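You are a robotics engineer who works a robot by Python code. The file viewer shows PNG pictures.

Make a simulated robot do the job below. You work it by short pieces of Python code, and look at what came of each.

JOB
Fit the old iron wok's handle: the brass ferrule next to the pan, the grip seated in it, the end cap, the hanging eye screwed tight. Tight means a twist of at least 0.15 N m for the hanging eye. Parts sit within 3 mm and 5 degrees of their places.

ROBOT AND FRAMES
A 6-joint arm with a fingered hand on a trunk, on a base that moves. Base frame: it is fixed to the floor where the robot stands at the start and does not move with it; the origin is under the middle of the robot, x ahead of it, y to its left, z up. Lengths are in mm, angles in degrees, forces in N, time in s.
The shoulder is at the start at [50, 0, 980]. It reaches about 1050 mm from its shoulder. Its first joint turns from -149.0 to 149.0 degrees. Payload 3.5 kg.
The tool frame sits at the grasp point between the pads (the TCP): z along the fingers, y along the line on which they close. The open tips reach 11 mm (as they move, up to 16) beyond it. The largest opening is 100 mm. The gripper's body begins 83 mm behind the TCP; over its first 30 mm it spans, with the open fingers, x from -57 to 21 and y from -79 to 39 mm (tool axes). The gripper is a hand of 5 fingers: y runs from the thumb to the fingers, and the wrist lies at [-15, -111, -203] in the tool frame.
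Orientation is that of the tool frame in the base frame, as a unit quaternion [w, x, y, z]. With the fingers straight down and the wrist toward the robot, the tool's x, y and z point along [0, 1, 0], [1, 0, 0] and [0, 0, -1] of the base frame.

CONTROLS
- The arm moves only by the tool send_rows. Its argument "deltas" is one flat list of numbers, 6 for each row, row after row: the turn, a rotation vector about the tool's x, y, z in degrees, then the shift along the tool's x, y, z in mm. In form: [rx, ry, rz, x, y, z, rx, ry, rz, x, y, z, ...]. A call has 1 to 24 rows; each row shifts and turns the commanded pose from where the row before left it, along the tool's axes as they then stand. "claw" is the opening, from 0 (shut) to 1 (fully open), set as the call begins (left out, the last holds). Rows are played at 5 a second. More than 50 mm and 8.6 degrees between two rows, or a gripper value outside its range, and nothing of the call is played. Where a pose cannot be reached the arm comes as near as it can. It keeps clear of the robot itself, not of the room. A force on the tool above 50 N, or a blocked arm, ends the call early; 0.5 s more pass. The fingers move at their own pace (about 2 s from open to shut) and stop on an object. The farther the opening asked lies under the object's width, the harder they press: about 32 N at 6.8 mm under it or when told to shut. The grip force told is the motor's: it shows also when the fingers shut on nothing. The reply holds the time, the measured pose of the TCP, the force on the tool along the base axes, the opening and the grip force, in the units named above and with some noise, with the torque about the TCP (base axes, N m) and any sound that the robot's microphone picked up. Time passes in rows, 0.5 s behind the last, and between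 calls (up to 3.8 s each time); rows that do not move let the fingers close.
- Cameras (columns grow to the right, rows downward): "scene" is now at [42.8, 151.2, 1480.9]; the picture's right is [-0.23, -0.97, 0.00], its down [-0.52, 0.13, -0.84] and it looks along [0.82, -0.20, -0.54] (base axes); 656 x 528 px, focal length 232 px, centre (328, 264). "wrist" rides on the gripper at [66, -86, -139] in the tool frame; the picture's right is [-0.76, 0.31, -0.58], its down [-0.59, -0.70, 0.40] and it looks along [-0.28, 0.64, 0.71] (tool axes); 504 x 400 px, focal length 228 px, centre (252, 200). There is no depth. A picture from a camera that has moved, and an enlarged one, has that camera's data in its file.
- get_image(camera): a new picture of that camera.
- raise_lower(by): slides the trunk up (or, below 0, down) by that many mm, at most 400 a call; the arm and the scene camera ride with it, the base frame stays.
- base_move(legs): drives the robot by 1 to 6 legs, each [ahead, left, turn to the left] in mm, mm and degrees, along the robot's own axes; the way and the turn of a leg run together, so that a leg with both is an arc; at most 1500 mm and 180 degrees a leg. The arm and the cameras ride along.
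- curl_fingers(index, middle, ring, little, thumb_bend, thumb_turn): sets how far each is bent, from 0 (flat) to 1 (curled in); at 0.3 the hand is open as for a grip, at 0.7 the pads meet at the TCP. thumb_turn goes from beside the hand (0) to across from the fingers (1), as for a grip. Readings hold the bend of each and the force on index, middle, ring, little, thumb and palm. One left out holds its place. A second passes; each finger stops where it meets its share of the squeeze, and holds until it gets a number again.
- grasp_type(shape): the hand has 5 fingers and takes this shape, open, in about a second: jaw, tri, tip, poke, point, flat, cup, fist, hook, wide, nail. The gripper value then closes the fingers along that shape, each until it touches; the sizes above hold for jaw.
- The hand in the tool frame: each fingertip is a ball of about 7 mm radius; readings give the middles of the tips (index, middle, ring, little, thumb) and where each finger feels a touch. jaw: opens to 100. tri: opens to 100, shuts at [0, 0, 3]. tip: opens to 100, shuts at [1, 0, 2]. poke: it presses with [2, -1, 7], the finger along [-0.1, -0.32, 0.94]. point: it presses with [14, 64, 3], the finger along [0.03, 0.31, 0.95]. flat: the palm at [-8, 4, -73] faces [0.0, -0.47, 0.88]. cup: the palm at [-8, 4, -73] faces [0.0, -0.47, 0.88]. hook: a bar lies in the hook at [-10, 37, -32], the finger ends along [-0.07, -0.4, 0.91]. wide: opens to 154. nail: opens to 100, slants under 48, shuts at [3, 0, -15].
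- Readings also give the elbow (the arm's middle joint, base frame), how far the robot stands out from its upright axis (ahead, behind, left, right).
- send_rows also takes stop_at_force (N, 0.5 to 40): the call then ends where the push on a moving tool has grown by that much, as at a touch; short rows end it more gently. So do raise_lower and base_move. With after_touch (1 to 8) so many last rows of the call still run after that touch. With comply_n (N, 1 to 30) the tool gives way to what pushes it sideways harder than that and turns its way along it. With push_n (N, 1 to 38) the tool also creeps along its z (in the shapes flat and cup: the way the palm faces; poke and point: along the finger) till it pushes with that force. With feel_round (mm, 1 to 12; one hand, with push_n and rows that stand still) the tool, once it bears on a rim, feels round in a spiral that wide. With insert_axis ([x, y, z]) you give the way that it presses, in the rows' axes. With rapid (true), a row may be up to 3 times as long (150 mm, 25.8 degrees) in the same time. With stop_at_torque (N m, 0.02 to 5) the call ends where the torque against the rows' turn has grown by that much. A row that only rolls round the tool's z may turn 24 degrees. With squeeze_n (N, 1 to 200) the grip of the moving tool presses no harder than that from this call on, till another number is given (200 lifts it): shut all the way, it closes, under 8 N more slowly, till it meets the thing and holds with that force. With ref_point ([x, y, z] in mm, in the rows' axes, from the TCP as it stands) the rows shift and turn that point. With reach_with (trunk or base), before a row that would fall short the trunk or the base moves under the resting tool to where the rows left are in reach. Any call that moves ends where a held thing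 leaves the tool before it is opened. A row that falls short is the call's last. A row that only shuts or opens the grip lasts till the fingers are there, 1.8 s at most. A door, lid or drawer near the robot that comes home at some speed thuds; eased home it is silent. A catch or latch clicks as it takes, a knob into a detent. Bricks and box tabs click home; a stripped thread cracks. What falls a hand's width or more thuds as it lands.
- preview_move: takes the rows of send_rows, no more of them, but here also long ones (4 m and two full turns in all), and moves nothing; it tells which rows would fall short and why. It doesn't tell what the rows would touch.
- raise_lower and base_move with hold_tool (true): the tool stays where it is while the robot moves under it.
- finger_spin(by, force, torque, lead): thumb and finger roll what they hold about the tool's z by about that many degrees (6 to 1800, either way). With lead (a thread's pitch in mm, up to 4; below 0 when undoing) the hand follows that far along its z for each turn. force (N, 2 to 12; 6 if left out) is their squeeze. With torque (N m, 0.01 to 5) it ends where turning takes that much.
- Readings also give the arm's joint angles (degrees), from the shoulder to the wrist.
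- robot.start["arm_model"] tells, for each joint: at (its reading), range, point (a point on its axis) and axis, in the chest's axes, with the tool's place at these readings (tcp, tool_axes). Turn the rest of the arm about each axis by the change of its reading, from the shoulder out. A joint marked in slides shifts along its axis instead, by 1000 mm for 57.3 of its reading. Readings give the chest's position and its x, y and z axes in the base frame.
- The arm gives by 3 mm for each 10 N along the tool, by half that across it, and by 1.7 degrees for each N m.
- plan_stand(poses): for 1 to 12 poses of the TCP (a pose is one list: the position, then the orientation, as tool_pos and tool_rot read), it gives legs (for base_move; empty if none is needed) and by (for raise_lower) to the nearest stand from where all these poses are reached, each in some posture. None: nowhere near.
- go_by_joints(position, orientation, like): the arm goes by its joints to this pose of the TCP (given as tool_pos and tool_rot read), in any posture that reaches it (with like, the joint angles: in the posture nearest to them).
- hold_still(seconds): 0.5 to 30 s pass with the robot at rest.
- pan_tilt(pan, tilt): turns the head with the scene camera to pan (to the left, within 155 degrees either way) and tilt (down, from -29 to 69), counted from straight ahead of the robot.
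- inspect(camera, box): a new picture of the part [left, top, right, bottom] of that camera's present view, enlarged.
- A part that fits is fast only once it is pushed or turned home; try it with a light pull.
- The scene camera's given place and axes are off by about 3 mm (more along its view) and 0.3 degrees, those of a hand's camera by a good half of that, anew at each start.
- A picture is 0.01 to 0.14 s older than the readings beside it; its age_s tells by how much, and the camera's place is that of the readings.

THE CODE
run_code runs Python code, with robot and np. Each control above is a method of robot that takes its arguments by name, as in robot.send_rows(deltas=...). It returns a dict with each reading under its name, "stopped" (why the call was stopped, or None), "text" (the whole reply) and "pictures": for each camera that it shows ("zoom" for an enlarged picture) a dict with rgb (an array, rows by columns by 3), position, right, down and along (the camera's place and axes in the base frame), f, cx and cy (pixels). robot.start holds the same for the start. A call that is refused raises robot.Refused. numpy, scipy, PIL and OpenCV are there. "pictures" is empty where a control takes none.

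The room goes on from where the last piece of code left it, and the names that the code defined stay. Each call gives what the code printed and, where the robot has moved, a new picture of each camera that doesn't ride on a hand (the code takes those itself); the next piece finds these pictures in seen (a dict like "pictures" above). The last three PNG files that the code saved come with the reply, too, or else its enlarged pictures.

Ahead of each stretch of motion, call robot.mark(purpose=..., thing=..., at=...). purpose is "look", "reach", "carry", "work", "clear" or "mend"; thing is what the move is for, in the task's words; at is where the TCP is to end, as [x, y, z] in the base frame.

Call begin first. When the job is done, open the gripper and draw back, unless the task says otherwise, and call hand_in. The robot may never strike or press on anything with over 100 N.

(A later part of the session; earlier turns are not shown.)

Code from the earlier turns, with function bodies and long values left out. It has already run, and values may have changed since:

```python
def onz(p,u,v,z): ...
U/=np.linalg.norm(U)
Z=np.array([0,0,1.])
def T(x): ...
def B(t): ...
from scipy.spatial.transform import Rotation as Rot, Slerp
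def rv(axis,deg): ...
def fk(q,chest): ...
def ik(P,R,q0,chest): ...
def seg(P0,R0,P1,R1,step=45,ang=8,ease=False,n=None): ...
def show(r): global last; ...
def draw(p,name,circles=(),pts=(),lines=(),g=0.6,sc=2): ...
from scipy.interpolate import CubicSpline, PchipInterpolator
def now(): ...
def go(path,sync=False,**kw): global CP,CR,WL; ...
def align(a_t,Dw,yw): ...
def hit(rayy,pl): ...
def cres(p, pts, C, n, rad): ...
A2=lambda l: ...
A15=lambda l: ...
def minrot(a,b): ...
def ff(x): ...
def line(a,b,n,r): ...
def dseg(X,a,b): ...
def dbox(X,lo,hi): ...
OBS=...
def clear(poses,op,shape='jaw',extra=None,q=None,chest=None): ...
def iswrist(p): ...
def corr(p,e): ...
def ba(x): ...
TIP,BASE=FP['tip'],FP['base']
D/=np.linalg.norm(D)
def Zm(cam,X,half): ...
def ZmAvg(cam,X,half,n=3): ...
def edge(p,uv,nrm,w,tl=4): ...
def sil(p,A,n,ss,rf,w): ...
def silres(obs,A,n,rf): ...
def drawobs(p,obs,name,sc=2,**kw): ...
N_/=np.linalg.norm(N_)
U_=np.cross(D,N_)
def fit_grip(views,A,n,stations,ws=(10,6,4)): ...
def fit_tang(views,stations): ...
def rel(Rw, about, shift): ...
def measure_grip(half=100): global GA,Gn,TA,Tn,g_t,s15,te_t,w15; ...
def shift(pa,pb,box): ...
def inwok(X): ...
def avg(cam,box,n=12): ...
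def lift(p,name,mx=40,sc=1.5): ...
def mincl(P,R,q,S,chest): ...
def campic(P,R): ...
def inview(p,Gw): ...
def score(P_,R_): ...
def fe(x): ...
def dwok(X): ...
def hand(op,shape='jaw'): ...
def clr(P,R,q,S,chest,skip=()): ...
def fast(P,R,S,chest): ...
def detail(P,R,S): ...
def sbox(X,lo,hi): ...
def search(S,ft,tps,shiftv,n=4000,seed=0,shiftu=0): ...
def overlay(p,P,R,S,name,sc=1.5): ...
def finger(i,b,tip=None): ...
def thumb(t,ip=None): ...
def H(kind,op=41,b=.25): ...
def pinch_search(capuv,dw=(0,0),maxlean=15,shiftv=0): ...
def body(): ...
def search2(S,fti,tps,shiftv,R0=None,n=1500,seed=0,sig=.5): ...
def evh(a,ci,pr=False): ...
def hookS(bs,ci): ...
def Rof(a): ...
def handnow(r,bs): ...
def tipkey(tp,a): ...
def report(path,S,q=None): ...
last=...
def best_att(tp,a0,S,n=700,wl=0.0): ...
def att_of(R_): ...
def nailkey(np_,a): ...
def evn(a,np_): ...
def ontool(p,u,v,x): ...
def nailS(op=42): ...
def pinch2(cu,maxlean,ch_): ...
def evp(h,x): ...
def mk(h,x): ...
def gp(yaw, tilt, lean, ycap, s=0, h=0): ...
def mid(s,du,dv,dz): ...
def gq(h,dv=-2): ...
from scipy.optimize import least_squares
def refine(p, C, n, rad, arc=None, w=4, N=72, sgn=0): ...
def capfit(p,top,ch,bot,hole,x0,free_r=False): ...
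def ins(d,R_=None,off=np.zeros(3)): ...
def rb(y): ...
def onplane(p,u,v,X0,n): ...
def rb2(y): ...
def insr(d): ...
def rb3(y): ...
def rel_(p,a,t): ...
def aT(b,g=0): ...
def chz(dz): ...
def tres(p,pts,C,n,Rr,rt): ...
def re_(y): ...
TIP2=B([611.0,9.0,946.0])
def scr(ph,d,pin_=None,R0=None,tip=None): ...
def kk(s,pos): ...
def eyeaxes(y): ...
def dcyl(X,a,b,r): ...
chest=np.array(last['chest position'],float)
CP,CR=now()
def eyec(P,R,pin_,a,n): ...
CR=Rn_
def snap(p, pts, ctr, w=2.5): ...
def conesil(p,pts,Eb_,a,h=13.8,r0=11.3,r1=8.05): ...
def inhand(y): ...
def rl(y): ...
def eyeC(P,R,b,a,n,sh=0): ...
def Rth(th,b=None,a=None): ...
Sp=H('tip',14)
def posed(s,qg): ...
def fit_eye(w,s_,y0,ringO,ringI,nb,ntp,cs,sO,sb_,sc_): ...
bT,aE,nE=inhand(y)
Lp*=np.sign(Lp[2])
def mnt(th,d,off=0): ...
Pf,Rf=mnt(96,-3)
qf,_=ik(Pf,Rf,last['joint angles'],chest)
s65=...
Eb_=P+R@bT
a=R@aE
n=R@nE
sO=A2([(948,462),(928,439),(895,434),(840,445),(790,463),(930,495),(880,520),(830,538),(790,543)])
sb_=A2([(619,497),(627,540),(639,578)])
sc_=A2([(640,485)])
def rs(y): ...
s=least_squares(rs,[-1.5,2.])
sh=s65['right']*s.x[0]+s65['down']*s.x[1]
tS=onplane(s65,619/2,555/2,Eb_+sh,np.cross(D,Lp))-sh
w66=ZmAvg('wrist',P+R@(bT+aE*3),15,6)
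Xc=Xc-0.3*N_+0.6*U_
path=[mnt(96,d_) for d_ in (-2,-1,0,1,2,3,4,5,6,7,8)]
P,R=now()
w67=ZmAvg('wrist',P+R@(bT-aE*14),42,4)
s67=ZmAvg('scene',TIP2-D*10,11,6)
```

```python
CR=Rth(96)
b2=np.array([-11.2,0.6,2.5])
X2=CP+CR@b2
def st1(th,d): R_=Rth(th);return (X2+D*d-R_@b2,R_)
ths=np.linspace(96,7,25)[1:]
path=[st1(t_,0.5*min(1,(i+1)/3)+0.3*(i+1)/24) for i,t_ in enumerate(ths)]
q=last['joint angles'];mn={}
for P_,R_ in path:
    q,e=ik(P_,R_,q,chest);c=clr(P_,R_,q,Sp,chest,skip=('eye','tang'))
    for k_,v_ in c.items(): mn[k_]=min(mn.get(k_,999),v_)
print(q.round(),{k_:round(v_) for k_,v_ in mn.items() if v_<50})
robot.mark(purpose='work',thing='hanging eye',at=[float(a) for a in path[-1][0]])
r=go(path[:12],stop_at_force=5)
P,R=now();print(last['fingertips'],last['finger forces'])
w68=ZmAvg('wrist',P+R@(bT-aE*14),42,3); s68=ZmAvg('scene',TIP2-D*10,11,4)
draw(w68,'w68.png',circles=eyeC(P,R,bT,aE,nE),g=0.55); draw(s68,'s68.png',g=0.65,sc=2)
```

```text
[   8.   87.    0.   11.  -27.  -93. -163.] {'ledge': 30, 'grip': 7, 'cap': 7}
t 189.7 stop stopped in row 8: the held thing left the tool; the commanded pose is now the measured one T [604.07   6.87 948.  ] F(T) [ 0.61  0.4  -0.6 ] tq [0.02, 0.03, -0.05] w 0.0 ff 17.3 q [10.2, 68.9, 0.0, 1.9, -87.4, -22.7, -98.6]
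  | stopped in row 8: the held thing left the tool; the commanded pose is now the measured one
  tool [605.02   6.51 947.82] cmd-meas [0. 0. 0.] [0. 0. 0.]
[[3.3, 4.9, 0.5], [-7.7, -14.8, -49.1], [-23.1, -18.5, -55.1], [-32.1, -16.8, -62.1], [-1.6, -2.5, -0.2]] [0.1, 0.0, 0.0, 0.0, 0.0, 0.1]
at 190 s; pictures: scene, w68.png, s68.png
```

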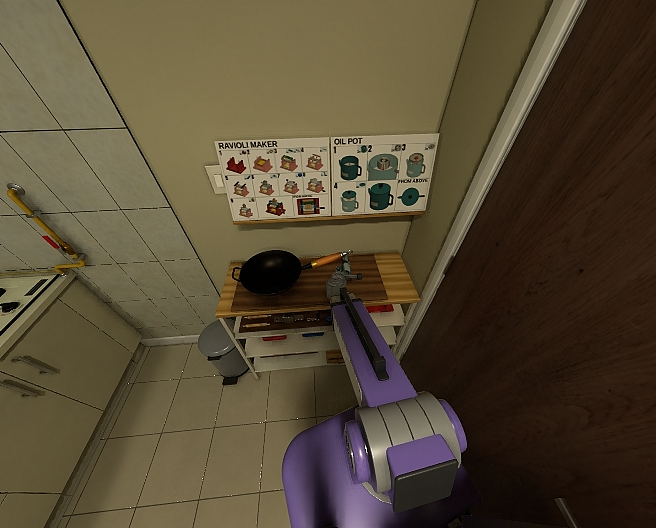

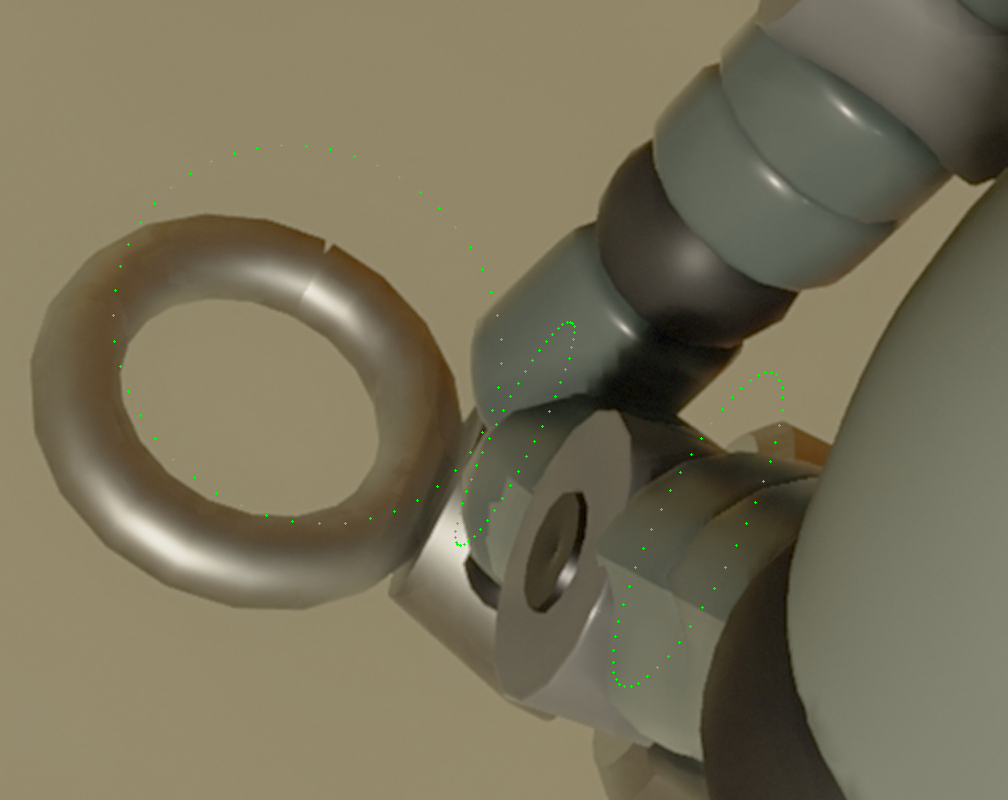

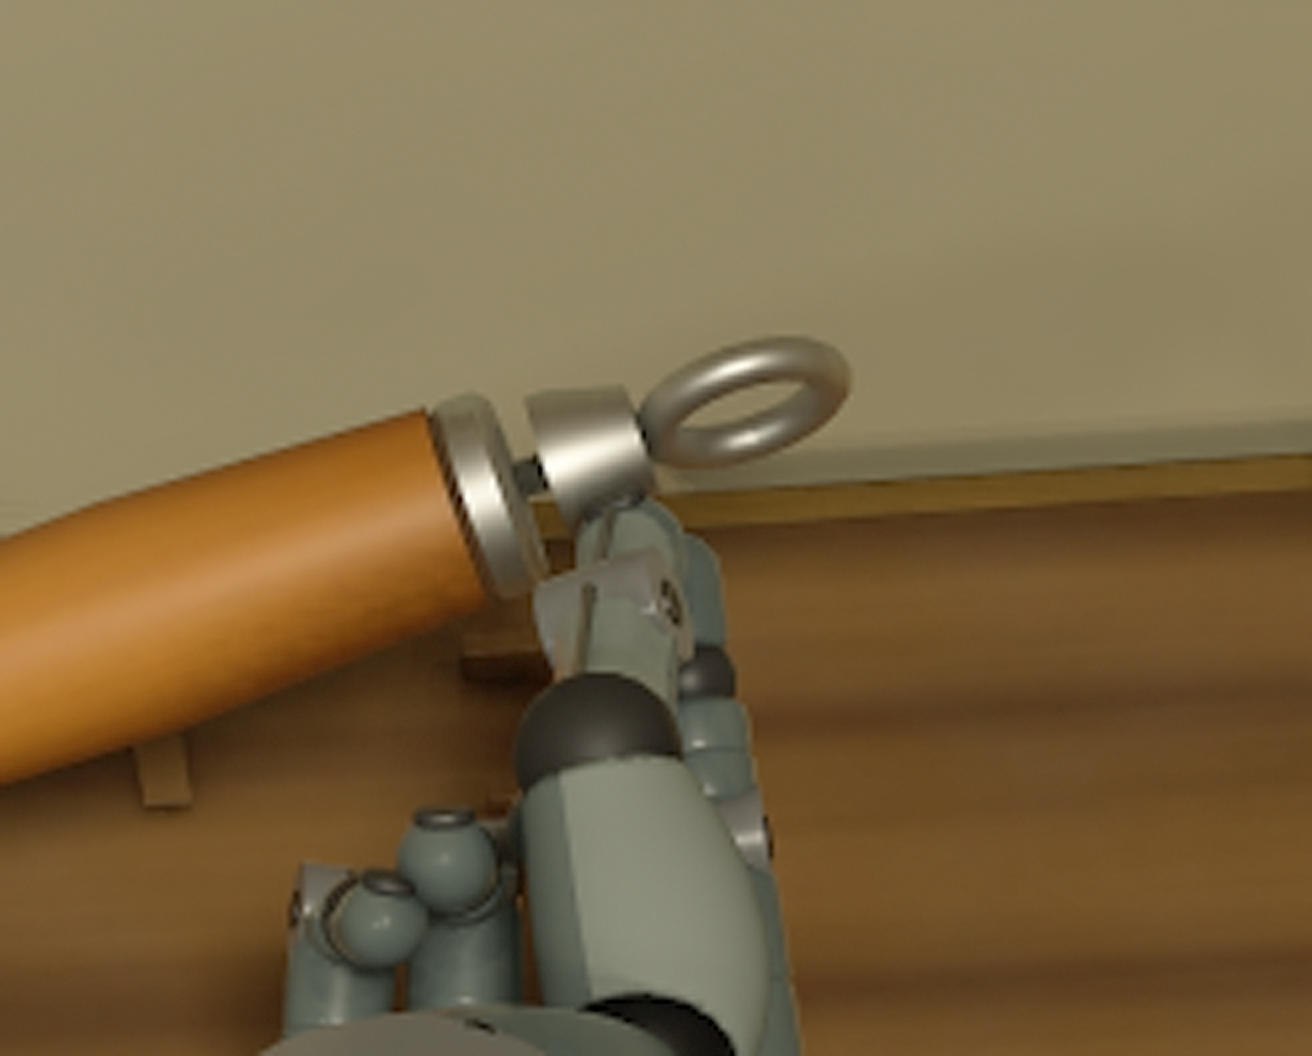

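```python
w69=ZmAvg('wrist',P+R@(bT-aE*14+np.array([0,0,10])),42,5); s69=ZmAvg('scene',TIP2-D*0+U*18,11,8)
draw(w69,'w69.png',g=0.55); draw(s69,'s69.png',g=0.65,sc=2)
s70=ZmAvg('scene',B([615,230,900]),75,3)
draw(s70,'s70.png',g=0.55,sc=2,circles=[(B([611.4,352,892]),Z,140)],pts=[BASE,TIP2])
```

```text
at 190 s; pictures: w69.png, s69.png, s70.png
```

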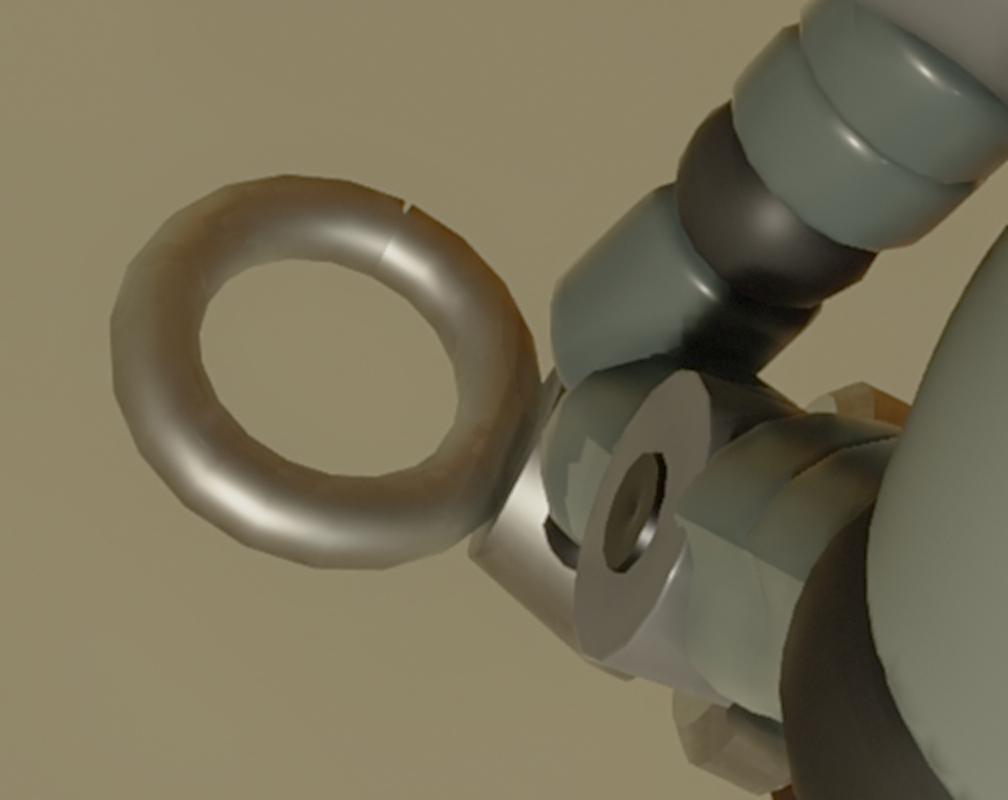

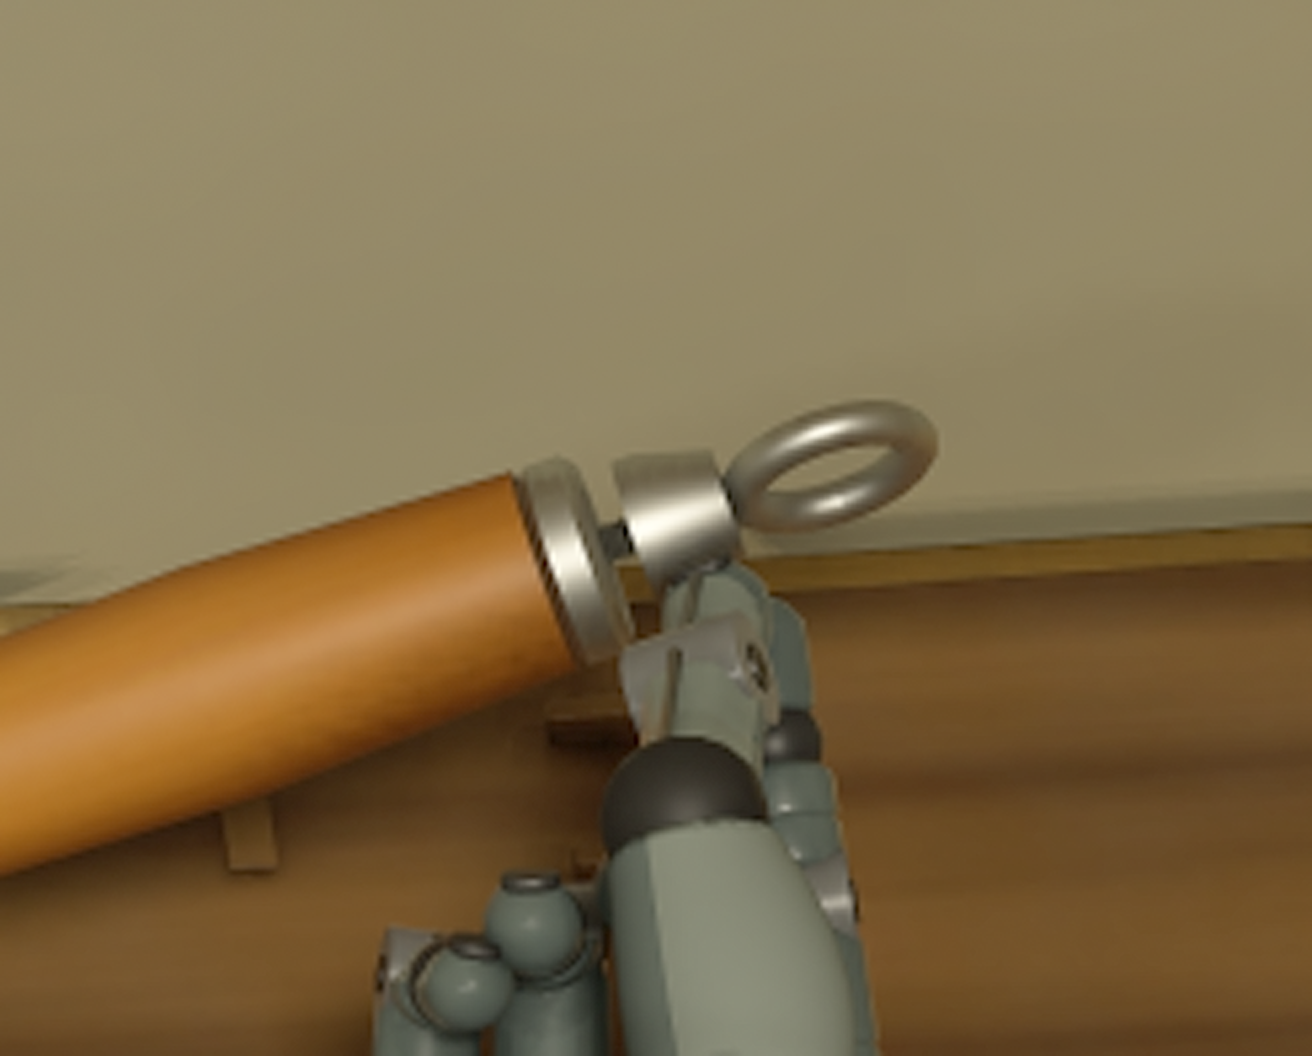

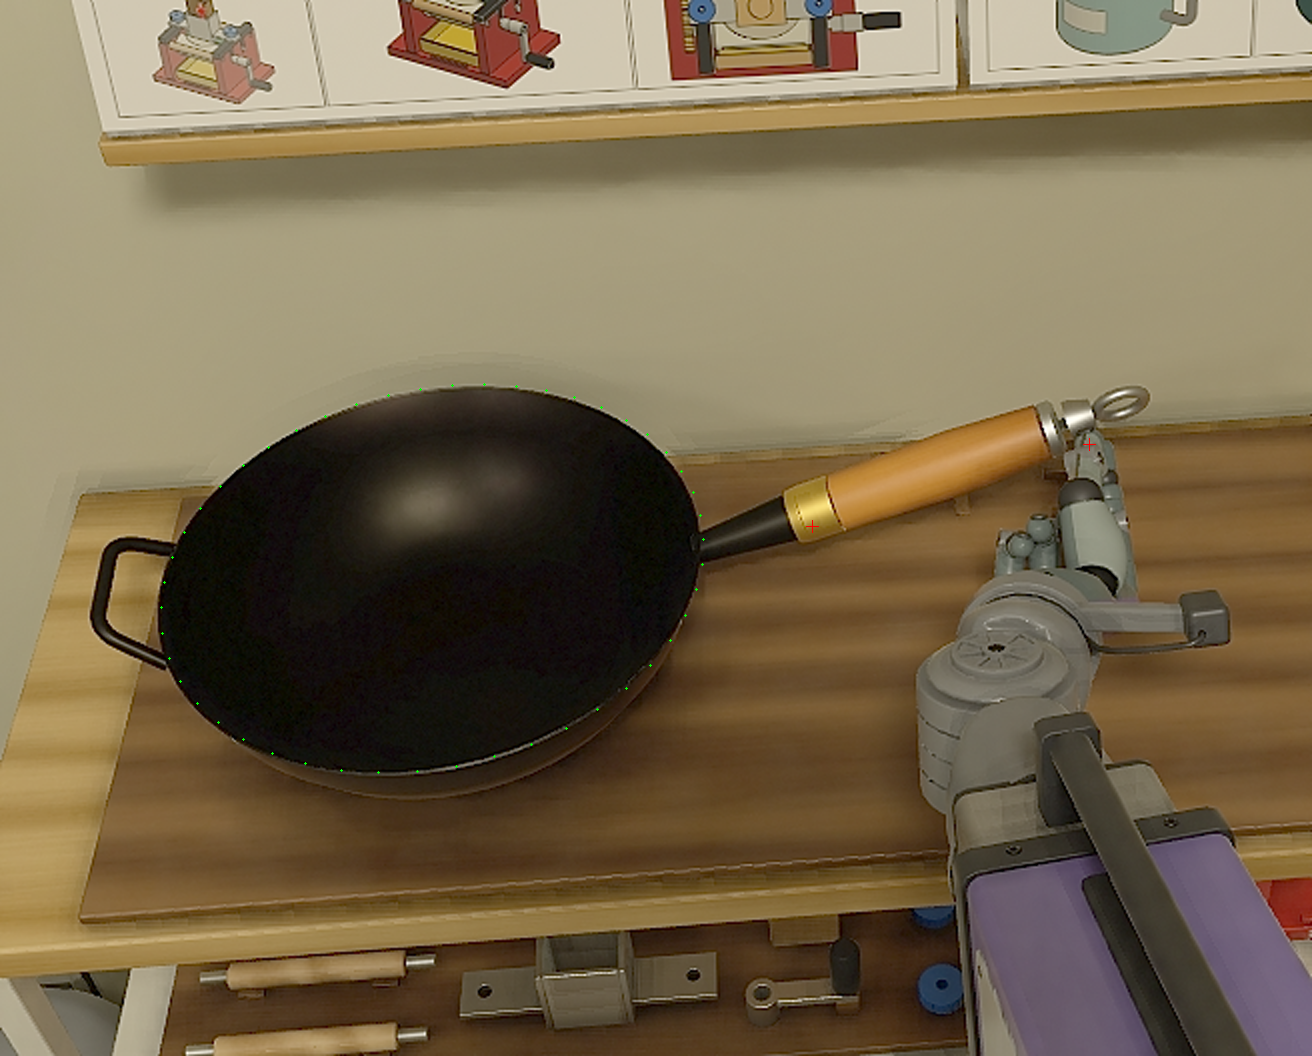

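```python
def axframe(yaw):
    Rz=rv(Z,yaw);return Rz@D,Rz@U_,Rz@N_
def eyeW(y):
    Dn,Un,Nn=axframe(y[3]);a=Dn+Nn*y[4];a/=np.linalg.norm(a)
    d_=rv(Dn,y[5])@Un;n=np.cross(a,d_);n/=np.linalg.norm(n);return B(y[:3]),a,n
ctr=np.array([326,370])/2
ringO=snap(w69,A2([(110,340),(125,275),(165,218),(225,186),(285,175),(345,180),(390,196),(440,225),(490,275),(525,335),(120,405),(180,500),(240,543),(315,568),(380,568),(440,552)]),ctr)
ringI=snap(w69,A2([(199,340),(212,295),(255,268),(305,259),(360,270),(410,300),(445,345),(457,400),(445,440),(400,468),(345,476),(280,458),(222,405)]),ctr)
cs=A2([(490,574),(530,610),(570,643),(620,676)]);ntp=A2([(470,548),(482,530),(510,485),(540,420),(553,378)])
cS=np.array([832,467])/2
sO=snap(s69,A2([(939,440),(920,410),(875,400),(820,412),(770,440),(737,475),(925,475),(880,510),(820,531),(770,531)]),cS,2)
sI=snap(s69,A2([(889,452),(865,444),(820,458),(778,485),(800,491),(850,478)]),cS,2)
sc_=A2([(640,455),(690,452),(680,580)]);sb_=A2([(614,470),(625,510),(645,565)])
def rl(y):
    E_,a,n=eyeW(y);sh=s69['right']*y[6]+s69['down']*y[7]
    return np.r_[tres(w69,np.r_[ringO,ringI],E_-a*28.8,n,13.06,3.17),cres(w69,ntp,E_-a*13.8,a,8.05)*.3,conesil(w69,cs,E_,a),
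      tres(s69,np.r_[sO,sI],E_-a*28.8+sh,n,13.06,3.26)*.6,conesil(s69,sc_,E_+sh,a)*.4,np.abs(cres(s69,sb_,E_+sh,a,11.3))*.3,(y[6]+.7)*.3,(y[7]-1.8)*.3]
for ph0 in (-60,60,120):
    s=least_squares(rl,[630,15,946,3,0,ph0,-.7,1.8],x_scale=[1,1,1,2,.03,3,1,1],loss='soft_l1',f_scale=.15);print(s.x.round(2),np.sqrt(np.mean(s.fun**2)))
    if ph0==-60 or s.cost<bst.cost: bst=s
yE=bst.x;E_,a,n=eyeW(yE);sh=s69['right']*yE[6]+s69['down']*yE[7]
d0=np.cross(Rth(96)@aE,Rth(96)@nE);print('phase before',np.degrees(np.arctan2(d0@np.cross(D,U_),d0@U_))%180,'now',yE[5]%180)
draw(s69,'s69o.png',circles=[(E_+sh,a,11.3),(E_+sh-a*28.8,n,13.06),(E_+sh+a*4.5,a,13.2)],g=0.65)
print('socket',T(onz(s70,790/2,517/2,899.3)),'wok right rim',T(onz(s70,702/2,548/2,885)))
```

```text
[631.8   15.85 944.12   7.61  -0.01 -35.57  -1.     1.77] 1.0434926439643077
[633.62  15.87 943.68   2.69  -0.01  66.9   -0.47   1.8 ] 0.2351600063761263
[631.9   15.85 944.09   7.56  -0.01 144.33  -1.02   1.75] 1.0444939528700468
phase before 56.36166969664605 now 66.89839694886491
socket [618.71 165.5  899.3 ] wok right rim [614.06 213.34 885.  ]
at 190 s; pictures: s69o.png
```

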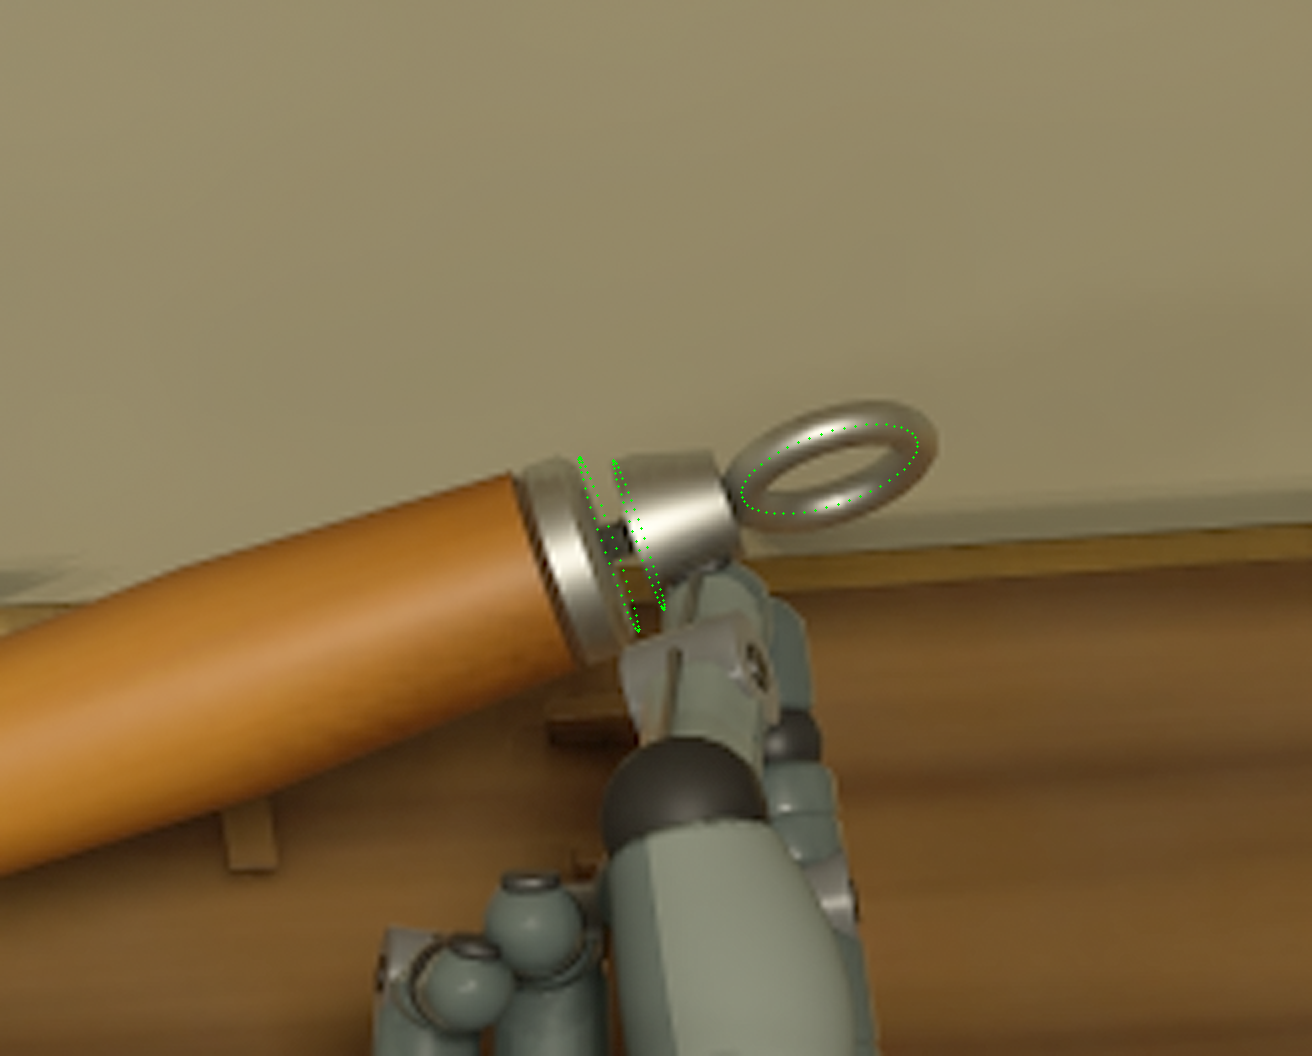

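```python
WC=B([611.4,352,0])
def axis_at(yaw):
    # ring centre and axis frame for a wok swivelled by yaw from its first place
    Dn,Un,Nn=axframe(yaw);rc=E_-axframe(3.4)[0]*28.8
    return WC+rv(Z,yaw-3.4)@(rc-WC),Dn,Un,Nn
pinF=np.array([0.3,-0.7,3.4])
def forkpose(yaw,ph,d=0,beta=24,off=0):
    rc,Dn,Un,Nn=axis_at(yaw);R_=rv(Dn,ph)@align(aT(beta),Dn,Un);return (rc+off+Dn*d-R_@pinF,R_)
for yaw in (3.4,1,0,-2):
  for beta in (24,28):
    q=[35,80,0,15,75,-100,-120];row=[]
    for ph in range(-140,121,20):
        P_,R_=forkpose(yaw,ph,0,beta);q,e=ik(P_,R_,q,chest);c=clr(P_,R_,q,H('tip',40),chest,skip=('eye','tang','grip','cap'))
        row.append(f"{ph}:{q[3]:.0f},{q[5]:.0f},{min(c,key=c.get)[:1]}{min(c.values()):.0f}")
    print(yaw,beta,' '.join(row))
```

```text
3.4 24 -140:19,-119,l24 -120:19,-116,l32 -100:19,-113,l38 -80:19,-109,l43 -60:19,-105,l46 -40:18,-101,l46 -20:18,-97,l45 0:17,-95,l34 20:17,-95,l19 40:17,-96,l23 60:17,-98,l24 80:17,-102,l17 100:17,-106,l11 120:17,-110,l8
3.4 28 -140:18,-116,l14 -120:19,-114,l18 -100:19,-111,l23 -80:19,-108,l28 -60:19,-105,l33 -40:19,-102,l36 -20:18,-100,l39 0:18,-99,l27 20:18,-99,l22 40:18,-99,l30 60:17,-101,l35 80:17,-103,l31 100:17,-106,l26 120:17,-109,l21
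1 24 -140:18,-117,l24 -120:18,-115,l32 -100:18,-111,l38 -80:18,-107,l44 -60:17,-103,l48 -40:17,-99,s49 -20:16,-96,s48 0:16,-94,s48 20:16,-93,l29 40:15,-94,l23 60:15,-96,l35 80:15,-100,l28 100:16,-104,l21 120:16,-109,l15
1 28 -140:17,-114,l16 -120:17,-112,l19 -100:17,-110,l23 -80:17,-107,l28 -60:17,-104,l33 -40:17,-101,l38 -20:17,-99,l41 0:17,-97,l40 20:17,-97,l26 40:16,-98,l30 60:16,-99,l42 80:16,-102,l39 100:16,-105,l34 120:16,-108,l29
0 24 -140:17,-117,l25 -120:17,-114,l33 -100:17,-111,l40 -80:17,-106,l46 -60:17,-102,s50 -40:16,-98,s49 -20:16,-95,s48 0:15,-93,s48 20:15,-92,l35 40:15,-93,l25 60:15,-96,l35 80:15,-99,l34 100:15,-103,l27 120:15,-108,l20
0 28 -140:16,-113,l19 -120:17,-111,l22 -100:17,-109,l26 -80:17,-106,l30 -60:17,-103,l36 -40:17,-100,l40 -20:17,-98,l44 0:16,-97,l47 20:16,-96,l30 40:16,-97,l30 60:16,-98,l45 80:15,-101,l44 100:15,-104,l40 120:15,-107,l35
-2 24 -140:16,-115,l32 -120:16,-113,l39 -100:16,-109,l46 -80:16,-105,s51 -60:16,-101,s50 -40:15,-97,s50 -20:15,-94,s49 0:14,-92,s49 20:14,-91,l49 40:14,-92,l34 60:14,-94,l36 80:14,-98,l49 100:14,-102,l42 120:14,-107,l34
-2 28 -140:15,-112,l30 -120:16,-110,l31 -100:16,-107,l34 -80:16,-104,l39 -60:16,-101,l44 -40:16,-99,l49 -20:16,-96,s49 0:15,-95,s48 20:15,-95,l42 40:15,-95,l35 60:14,-97,l45 80:14,-100,s48 100:14,-103,s49 120:14,-106,l49
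at 190 s; pictures: none, as the robot has not moved
```

```python
def set_obs(yaw):
    rc,Dn,Un,Nn=axis_at(yaw);tip=rc+Dn*(28.8-5.7)
    OBS['cap']=lambda X:dcyl(X,T(tip+Dn*11),T(tip+Dn*45),16)
    OBS['tang']=lambda X:dseg(X,T(tip+Dn*3),T(tip+Dn*150))-3
    OBS['grip']=lambda X:dseg(X,T(tip+Dn*40),T(tip+Dn*140))-18
    OBS['eye']=lambda X:np.minimum(np.linalg.norm(X-T(rc),axis=1)-16.4,dcyl(X,T(rc+Dn*15),T(rc+Dn*28.8),11.3))
set_obs(3.4)
BETA=28
Pf,Rf=forkpose(3.4,15,-24,BETA)
qf,_=ik(Pf,Rf,[35,80,0,17,72,-99,-5],chest);qs,_=ik(CP,CR,last['joint angles'],chest);print(qs.round(),qf.round(1))
e0=T(CP+CR@pinF);e1=T(Pf+Rf@pinF);print(e0,e1)
pos=PchipInterpolator([0,.1,.35,.7,1],[e0,e0+[-16,-12,6],[585,-50,962],[612,-52,966],e1])
def posed(s,qg):
    w=np.interp(s,[0,.08,1],[0,.02,1]);qw=qs[4:]+(qf[4:]-qs[4:])*np.array([w,w**1.2,w])
    def f(x):
        p,Rr,_=fk(np.r_[x[0],x[1],0,x[2],qw],chest);return T(p+Rr@pinF)-pos(s)
    x=least_squares(f,qg[[0,1,3]]).x;q=np.r_[x[0],x[1],0,x[2],qw];p,Rr,_=fk(q,chest);return p,Rr,q
dense=[];q=qs
for s_ in np.linspace(0,1,121)[1:]:
    p,Rr,q=posed(s_,q);dense.append((p,Rr))
def resample(dense,P0,R0,step,ang):
    pts=[(P0,R0)]+dense
    d=[max(np.linalg.norm(pts[i+1][0]-pts[i][0])/step,np.degrees(Rot.from_matrix(pts[i][1].T@pts[i+1][1]).magnitude())/ang) for i in range(len(dense))]
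    s=np.r_[0,np.cumsum(d)];n=int(np.ceil(s[-1]));sl=Slerp(s,Rot.from_matrix(np.array([p[1] for p in pts])));Ps=np.array([p[0] for p in pts])
    return [(np.array([np.interp(t,s,Ps[:,k]) for k in range(3)]),sl(min(t,s[-1])).as_matrix()) for t in np.linspace(0,s[-1],n+1)[1:]]
path=resample(dense,CP,CR,10,8.2);path[-1]=(Pf,Rf);print(len(path))
report(path,H('tip',40))
```

```text
[ 10.  69.   0.   2. -88. -23. -98.] [  38.4   78.3    0.    18.4   66.8 -100.2   -4.5]
[608.05   5.94 949.44] [636.71 -34.27 959.92]
32
[606.  -6. 926.] [ 10.   69.    1.5 -86.  -23.  -97. ] {'eye': 16, 'cap': 21}
[599. -11. 929.] [ 10.   69.    1.1 -83.  -24.  -96. ] {'eye': 20}
[598. -12. 929.] [ 10.   70.    1.2 -78.  -26.  -93. ] {'eye': 21}
[597. -16. 930.] [ 10.   71.    1.3 -73.  -27.  -90. ] {'eye': 21}
[596. -20. 932.] [ 10.   73.    1.4 -68.  -29.  -87. ] {'eye': 22}
[596. -24. 933.] [ 10.   74.    1.6 -63.  -31.  -84. ] {'eye': 23}
[596. -28. 934.] [ 10.   75.    1.8 -59.  -33.  -81. ] {'eye': 23}
[596. -32. 936.] [ 10.   77.    2.1 -54.  -35.  -78. ] {'eye': 24, 'cap': 25}
[596. -35. 938.] [ 11.   78.    2.3 -49.  -37.  -75. ] {'eye': 24}
[597. -37. 940.] [ 11.   80.    2.6 -44.  -40.  -72. ] {'eye': 24}
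[599. -37. 942.] [ 12.  81.   3. -39. -42. -69.] {'eye': 21}
[600. -36. 944.] [ 13.   83.    3.4 -35.  -44.  -66. ] {'eye': 17}
[603. -36. 946.] [ 14.   84.    3.8 -30.  -47.  -63. ] {'eye': 12, 'cap': 23}
[605. -35. 948.] [ 15.   86.    4.3 -25.  -49.  -60. ] {'eye': 7, 'cap': 21}
[609. -35. 951.] [ 16.   87.    4.9 -20.  -52.  -57. ] {'eye': 2, 'cap': 21}
[612. -36. 953.] [ 17.   88.    5.5 -15.  -54.  -54. ] {'eye': -1, 'cap': 23}
[616. -36. 954.] [ 19.   89.    6.1 -10.  -57.  -51. ] {'eye': -4}
[620. -37. 956.] [ 20.   90.    6.8  -5.  -59.  -48. ] {'eye': -4}
[624. -38. 957.] [ 22.   90.    7.5  -0.  -62.  -45. ] {'eye': -2}
[628. -39. 959.] [ 24.   91.    8.3   5.  -65.  -42. ] {'eye': 1}
[632. -40. 959.] [ 26.   91.    9.1  10.  -67.  -39. ] {'eye': 4}
[635. -41. 960.] [ 27.   91.    9.8  15.  -70.  -36. ] {'eye': 6}
[638. -41. 960.] [ 29.   90.   10.6  20.  -73.  -33. ] {'ledge': 23, 'eye': 8}
[641. -42. 960.] [ 31.   90.   11.4  25.  -76.  -30. ] {'ledge': 16, 'eye': 8}
[644. -41. 959.] [ 32.   89.   12.2  30.  -79.  -27. ] {'ledge': 13, 'eye': 8}
[646. -40. 958.] [ 34.   88.   13.1  35.  -82.  -24. ] {'ledge': 9, 'eye': 8}
[649. -38. 957.] [ 35.   87.   13.9  40.  -85.  -21. ] {'ledge': 7, 'eye': 7}
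[651. -36. 956.] [ 36.   85.   14.8  46.  -88.  -17. ] {'ledge': -2, 'eye': 6}
[653. -33. 954.] [ 37.   84.   15.7  51.  -91.  -14. ] {'ledge': -11, 'eye': 5}
[655. -30. 953.] [ 38.   82.   16.6  56.  -94.  -11. ] {'ledge': -13, 'eye': 4}
[657. -26. 952.] [ 38.   80.   17.5  61.  -97.   -8. ] {'ledge': 1, 'eye': 3}
[660. -22. 950.] [  38.    78.    18.4   67.  -100.    -5. ] {'side': 24, 'ledge': 14, 'eye': 3}
at 190 s; pictures: none, as the robot has not moved
```

```python
Sf=H('tip',40)
def mkdense(par,n=24):
    global pos
    e6,e7,k1u,k1v,k2u,k2v,k2z,k3u,k3v=par
    pos=PchipInterpolator([0,.1,.35,.65,.88,1],[e0,e0+[-16,-12,4],[k1u,k1v,955],[k2u,k2v,k2z],[k3u,k3v,962],e1])
    out=[];q=qs
    for s in np.linspace(0,1,n+1)[1:]:
        w=np.interp(s,[0,.08,.9,1],[0,.02,.98,1]);qw=qs[4:]+(qf[4:]-qs[4:])*np.array([w,w**e6,w**e7])
        def f(x):
            p,Rr,_=fk(np.r_[x[0],x[1],0,x[2],qw],chest);return T(p+Rr@pinF)-pos(s)
        x=least_squares(f,q[[0,1,3]]).x;q=np.r_[x[0],x[1],0,x[2],qw];p,Rr,_=fk(q,chest);out.append((p,Rr,q))
    return out
Pf,Rf=forkpose(3.4,15,-26,BETA);qf,_=ik(Pf,Rf,qf,chest);e1=T(Pf+Rf@pinF)
for par in [(1.2,1,582,-50,585,-68,955,615,-55),(2,1,585,-50,590,-68,955,618,-55),(2,1,585,-45,595,-65,950,622,-52),(3,1,588,-45,600,-65,950,625,-52),(2,.7,585,-45,595,-65,950,622,-52),(2,1.4,585,-45,595,-65,950,622,-52)]:
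    dn=mkdense(par);mn={}
    for p,Rr,q in dn[:-1]:
        c=clr(p,Rr,q,Sf,chest)
        for k_,v_ in c.items(): mn[k_]=min(mn.get(k_,999),v_)
    ang=sum(np.degrees(Rot.from_matrix(dn[i][1].T@dn[i+1][1]).magnitude()) for i in range(len(dn)-1))
    print(par,round(ang),round(min(q[3] for _,_,q in dn),1),{k_:round(v_) for k_,v_ in mn.items() if v_<30})
```

```text
(1.2, 1, 582, -50, 585, -68, 955, 615, -55) 248 1.2 {'tang': 29, 'side': 10, 'ledge': 11, 'eye': 3, 'grip': 27, 'cap': 21}
(2, 1, 585, -50, 590, -68, 955, 618, -55) 257 1.0 {'tang': 29, 'side': 11, 'ledge': 11, 'eye': 4, 'grip': 30, 'cap': 21}
(2, 1, 585, -45, 595, -65, 950, 622, -52) 256 1.0 {'tang': 29, 'side': 13, 'ledge': 10, 'eye': 3, 'grip': 30, 'cap': 22}
(3, 1, 588, -45, 600, -65, 950, 625, -52) 264 1.0 {'tang': 29, 'side': 14, 'ledge': 10, 'eye': 2, 'grip': 29, 'cap': 22}
(2, 0.7, 585, -45, 595, -65, 950, 622, -52) 257 1.1 {'tang': 28, 'side': 13, 'ledge': 10, 'eye': 3, 'grip': 29, 'cap': 20}
(2, 1.4, 585, -45, 595, -65, 950, 622, -52) 254 1.0 {'tang': 29, 'side': 14, 'ledge': 10, 'eye': 4, 'cap': 22}
at 190 s; pictures: none, as the robot has not moved
```

```python
for ph in (0,-15):
  Pf,Rf=forkpose(3.4,ph,-24,BETA,off=-4*U);qf,_=ik(Pf,Rf,qf,chest);e1=T(Pf+Rf@pinF)
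  for par in [(2,1,588,-45,594,-65,950,618,-54),(2,1.5,588,-45,594,-65,950,618,-54),(1.5,1.5,588,-45,590,-62,950,614,-56)]:
    dn=mkdense(par);mn={}
    for p,Rr,q in dn:
        c=clr(p,Rr,q,Sf,chest)
        for k_,v_ in c.items(): mn[k_]=min(mn.get(k_,999),v_)
    ang=sum(np.degrees(Rot.from_matrix(dn[i][1].T@dn[i+1][1]).magnitude()) for i in range(len(dn)-1))
    print(ph,qf.round(1),par,round(ang),round(min(q[3] for _,_,q in dn),1),{k_:round(v_) for k_,v_ in mn.items() if v_<30})
```

```text
0 [  38.4   78.2    0.    18.4   69.1 -100.6  -19. ] (2, 1, 588, -45, 594, -65, 950, 618, -54) 246 1.0 {'tang': 29, 'side': 13, 'ledge': 14, 'eye': -1, 'grip': 29, 'cap': 22}
0 [  38.4   78.2    0.    18.4   69.1 -100.6  -19. ] (2, 1.5, 588, -45, 594, -65, 950, 618, -54) 243 1.0 {'tang': 29, 'side': 13, 'ledge': 13, 'eye': -1, 'grip': 30, 'cap': 22}
0 [  38.4   78.2    0.    18.4   69.1 -100.6  -19. ] (1.5, 1.5, 588, -45, 590, -62, 950, 614, -56) 238 1.1 {'tang': 29, 'side': 10, 'ledge': 12, 'eye': -1, 'grip': 27, 'cap': 22}
-15 [  38.2   78.3    0.    18.6   71.3 -101.6  -33.3] (2, 1, 588, -45, 594, -65, 950, 618, -54) 236 1.0 {'tang': 29, 'side': 13, 'ledge': 11, 'eye': -1, 'grip': 29, 'cap': 22}
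-15 [  38.2   78.3    0.    18.6   71.3 -101.6  -33.3] (2, 1.5, 588, -45, 594, -65, 950, 618, -54) 233 1.0 {'tang': 29, 'side': 14, 'ledge': 11, 'eye': -1, 'cap': 22}
-15 [  38.2   78.3    0.    18.6   71.3 -101.6  -33.3] (1.5, 1.5, 588, -45, 590, -62, 950, 614, -56) 228 1.1 {'tang': 29, 'side': 11, 'ledge': 10, 'eye': -1, 'grip': 28, 'cap': 22}
at 190 s; pictures: none, as the robot has not moved
```

```python
def set_ring(yaw,ph):
    rc,Dn,Un,Nn=axis_at(yaw);n=T(np.cross(Dn,rv(Dn,ph)@Un));c_=T(rc)
    def dt(X):
        Y=X-c_;h=Y@n;return np.minimum(np.hypot(np.linalg.norm(Y-h[:,None]*n,axis=1)-13.06,h)-3.3,dcyl(X,T(rc+Dn*15),T(rc+Dn*28.8),11.3))
    OBS['eye']=dt
set_ring(3.4,67)
Pf,Rf=forkpose(3.4,3,-25,BETA);qf,_=ik(Pf,Rf,qf,chest);e1=T(Pf+Rf@pinF)
dn=mkdense((2,1.2,588,-45,596,-64,950,624,-52),n=100)
path=resample([(p,Rr) for p,Rr,q in dn],CP,CR,9,8.2);path[-1]=(Pf,Rf)
q=qs;mn={}
for p,Rr in path:
    q,e=ik(p,Rr,q,chest);c=clr(p,Rr,q,H('tip',42),chest)
    for k_,v_ in c.items(): mn[k_]=min(mn.get(k_,999),v_)
print(len(path),q.round(1),{k_:round(v_) for k_,v_ in mn.items() if v_<30})
if min(mn.values())>5.5:
    robot.mark(purpose='reach',thing='hanging eye',at=[float(a) for a in forkpose(3.4,15,0,BETA)[0]])
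    r=go(path[:14])
    if r['stopped'] is None: r=go(path[14:],claw=0.42,squeeze_n=20)
    P,R=now();print(last['fingertips'],last['chest position'])
```

```text
34 [  38.3   78.3    0.    18.6   68.7 -100.5  -16. ] {'tang': 29, 'side': 13, 'ledge': 8, 'eye': 6, 'grip': 29, 'cap': 21}
t 193.1 stop None T [587.96 -48.93 956.  ] F(T) [-0.07 -0.12 -0.1 ] tq [-0.04, 0.03, -0.02] w 0.0 ff 16.7 q [16.5, 83.1, 0.0, 2.7, -20.1, -37.2, -68.7]
  tool [587.75 -50.58 955.99] cmd-meas [ 0.03  1.3  -0.33] [-0.03  0.01 -0.2 ]
t 197.6 stop None T [641.05 -37.52 959.3 ] F(T) [-0.5   0.26  0.1 ] tq [0.04, 0.0, 0.0] w 33.7 ff 0.1 q [38.2, 78.5, 0.0, 18.6, 68.6, -100.4, -16.2]
  tool [641.38 -38.72 961.96] cmd-meas [-2.26  0.96 -1.31] [ 0.09  0.25 -0.03]
[[-0.2, 26.9, 3.6], [-9.1, -11.8, -31.8], [-23.8, -17.5, -40.0], [-33.1, -15.6, -48.7], [0.2, -30.3, 4.3]] [-122.6, 48.4, 1178.7]
at 199 s; pictures: scene
```

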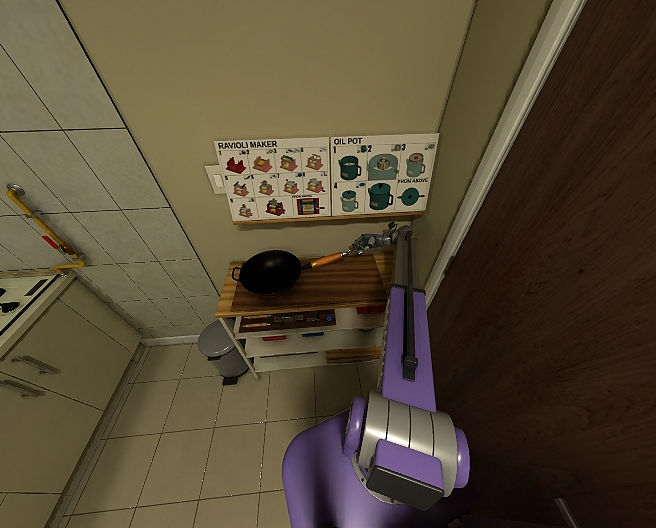

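```python
mv=B([50,0,0])
r=show(robot.base_move(legs=[[float(mv[0]),float(mv[1]),0]],hold_tool=True))
chest=np.array(last['chest position'],float)
CP,CR=now();P,R=CP,CR;print(T(CP),T(Pf),Rot.from_matrix(Rf.T@CR).as_rotvec(degrees=True),last['robot x, y, heading'],last['fingertips'])
rc,Dn,Un,Nn=axis_at(3.4)
w71=ZmAvg('wrist',rc-Dn*4,48,5); s71=ZmAvg('scene',rc,11,8)
E0,a0,n0=eyeW(yE);cc=[(E0,a0,11.3),(E0-a0*28.8,n0,13.06)]
tipsW=[P+R@np.array(last['fingertips'][0]),P+R@np.array(last['fingertips'][4])]
draw(w71,'w71.png',circles=cc,pts=tipsW,g=0.55); draw(s71,'s71.png',circles=cc,pts=tipsW,g=0.65,sc=2)
```

```text
t 202.3 stop None T [640.12 -35.19 961.2 ] F(T) [-0.04 -0.22  0.2 ] tq [-0.03, -0.01, 0.02] w 33.7 ff 0.0 q [39.6, 77.9, 0.0, 16.0, 68.1, -101.4, -17.3]
[641.48 -35.86 962.61] [639.12 -37.76 960.65] [-0.05 -0.41 -0.02] [-74.2, 38.7, -0.2] [[-0.2, 26.9, 3.6], [-9.1, -11.8, -31.8], [-23.8, -17.5, -40.0], [-33.1, -15.6, -48.7], [0.2, -30.3, 4.3]]
at 214 s; pictures: scene, w71.png, s71.png
```

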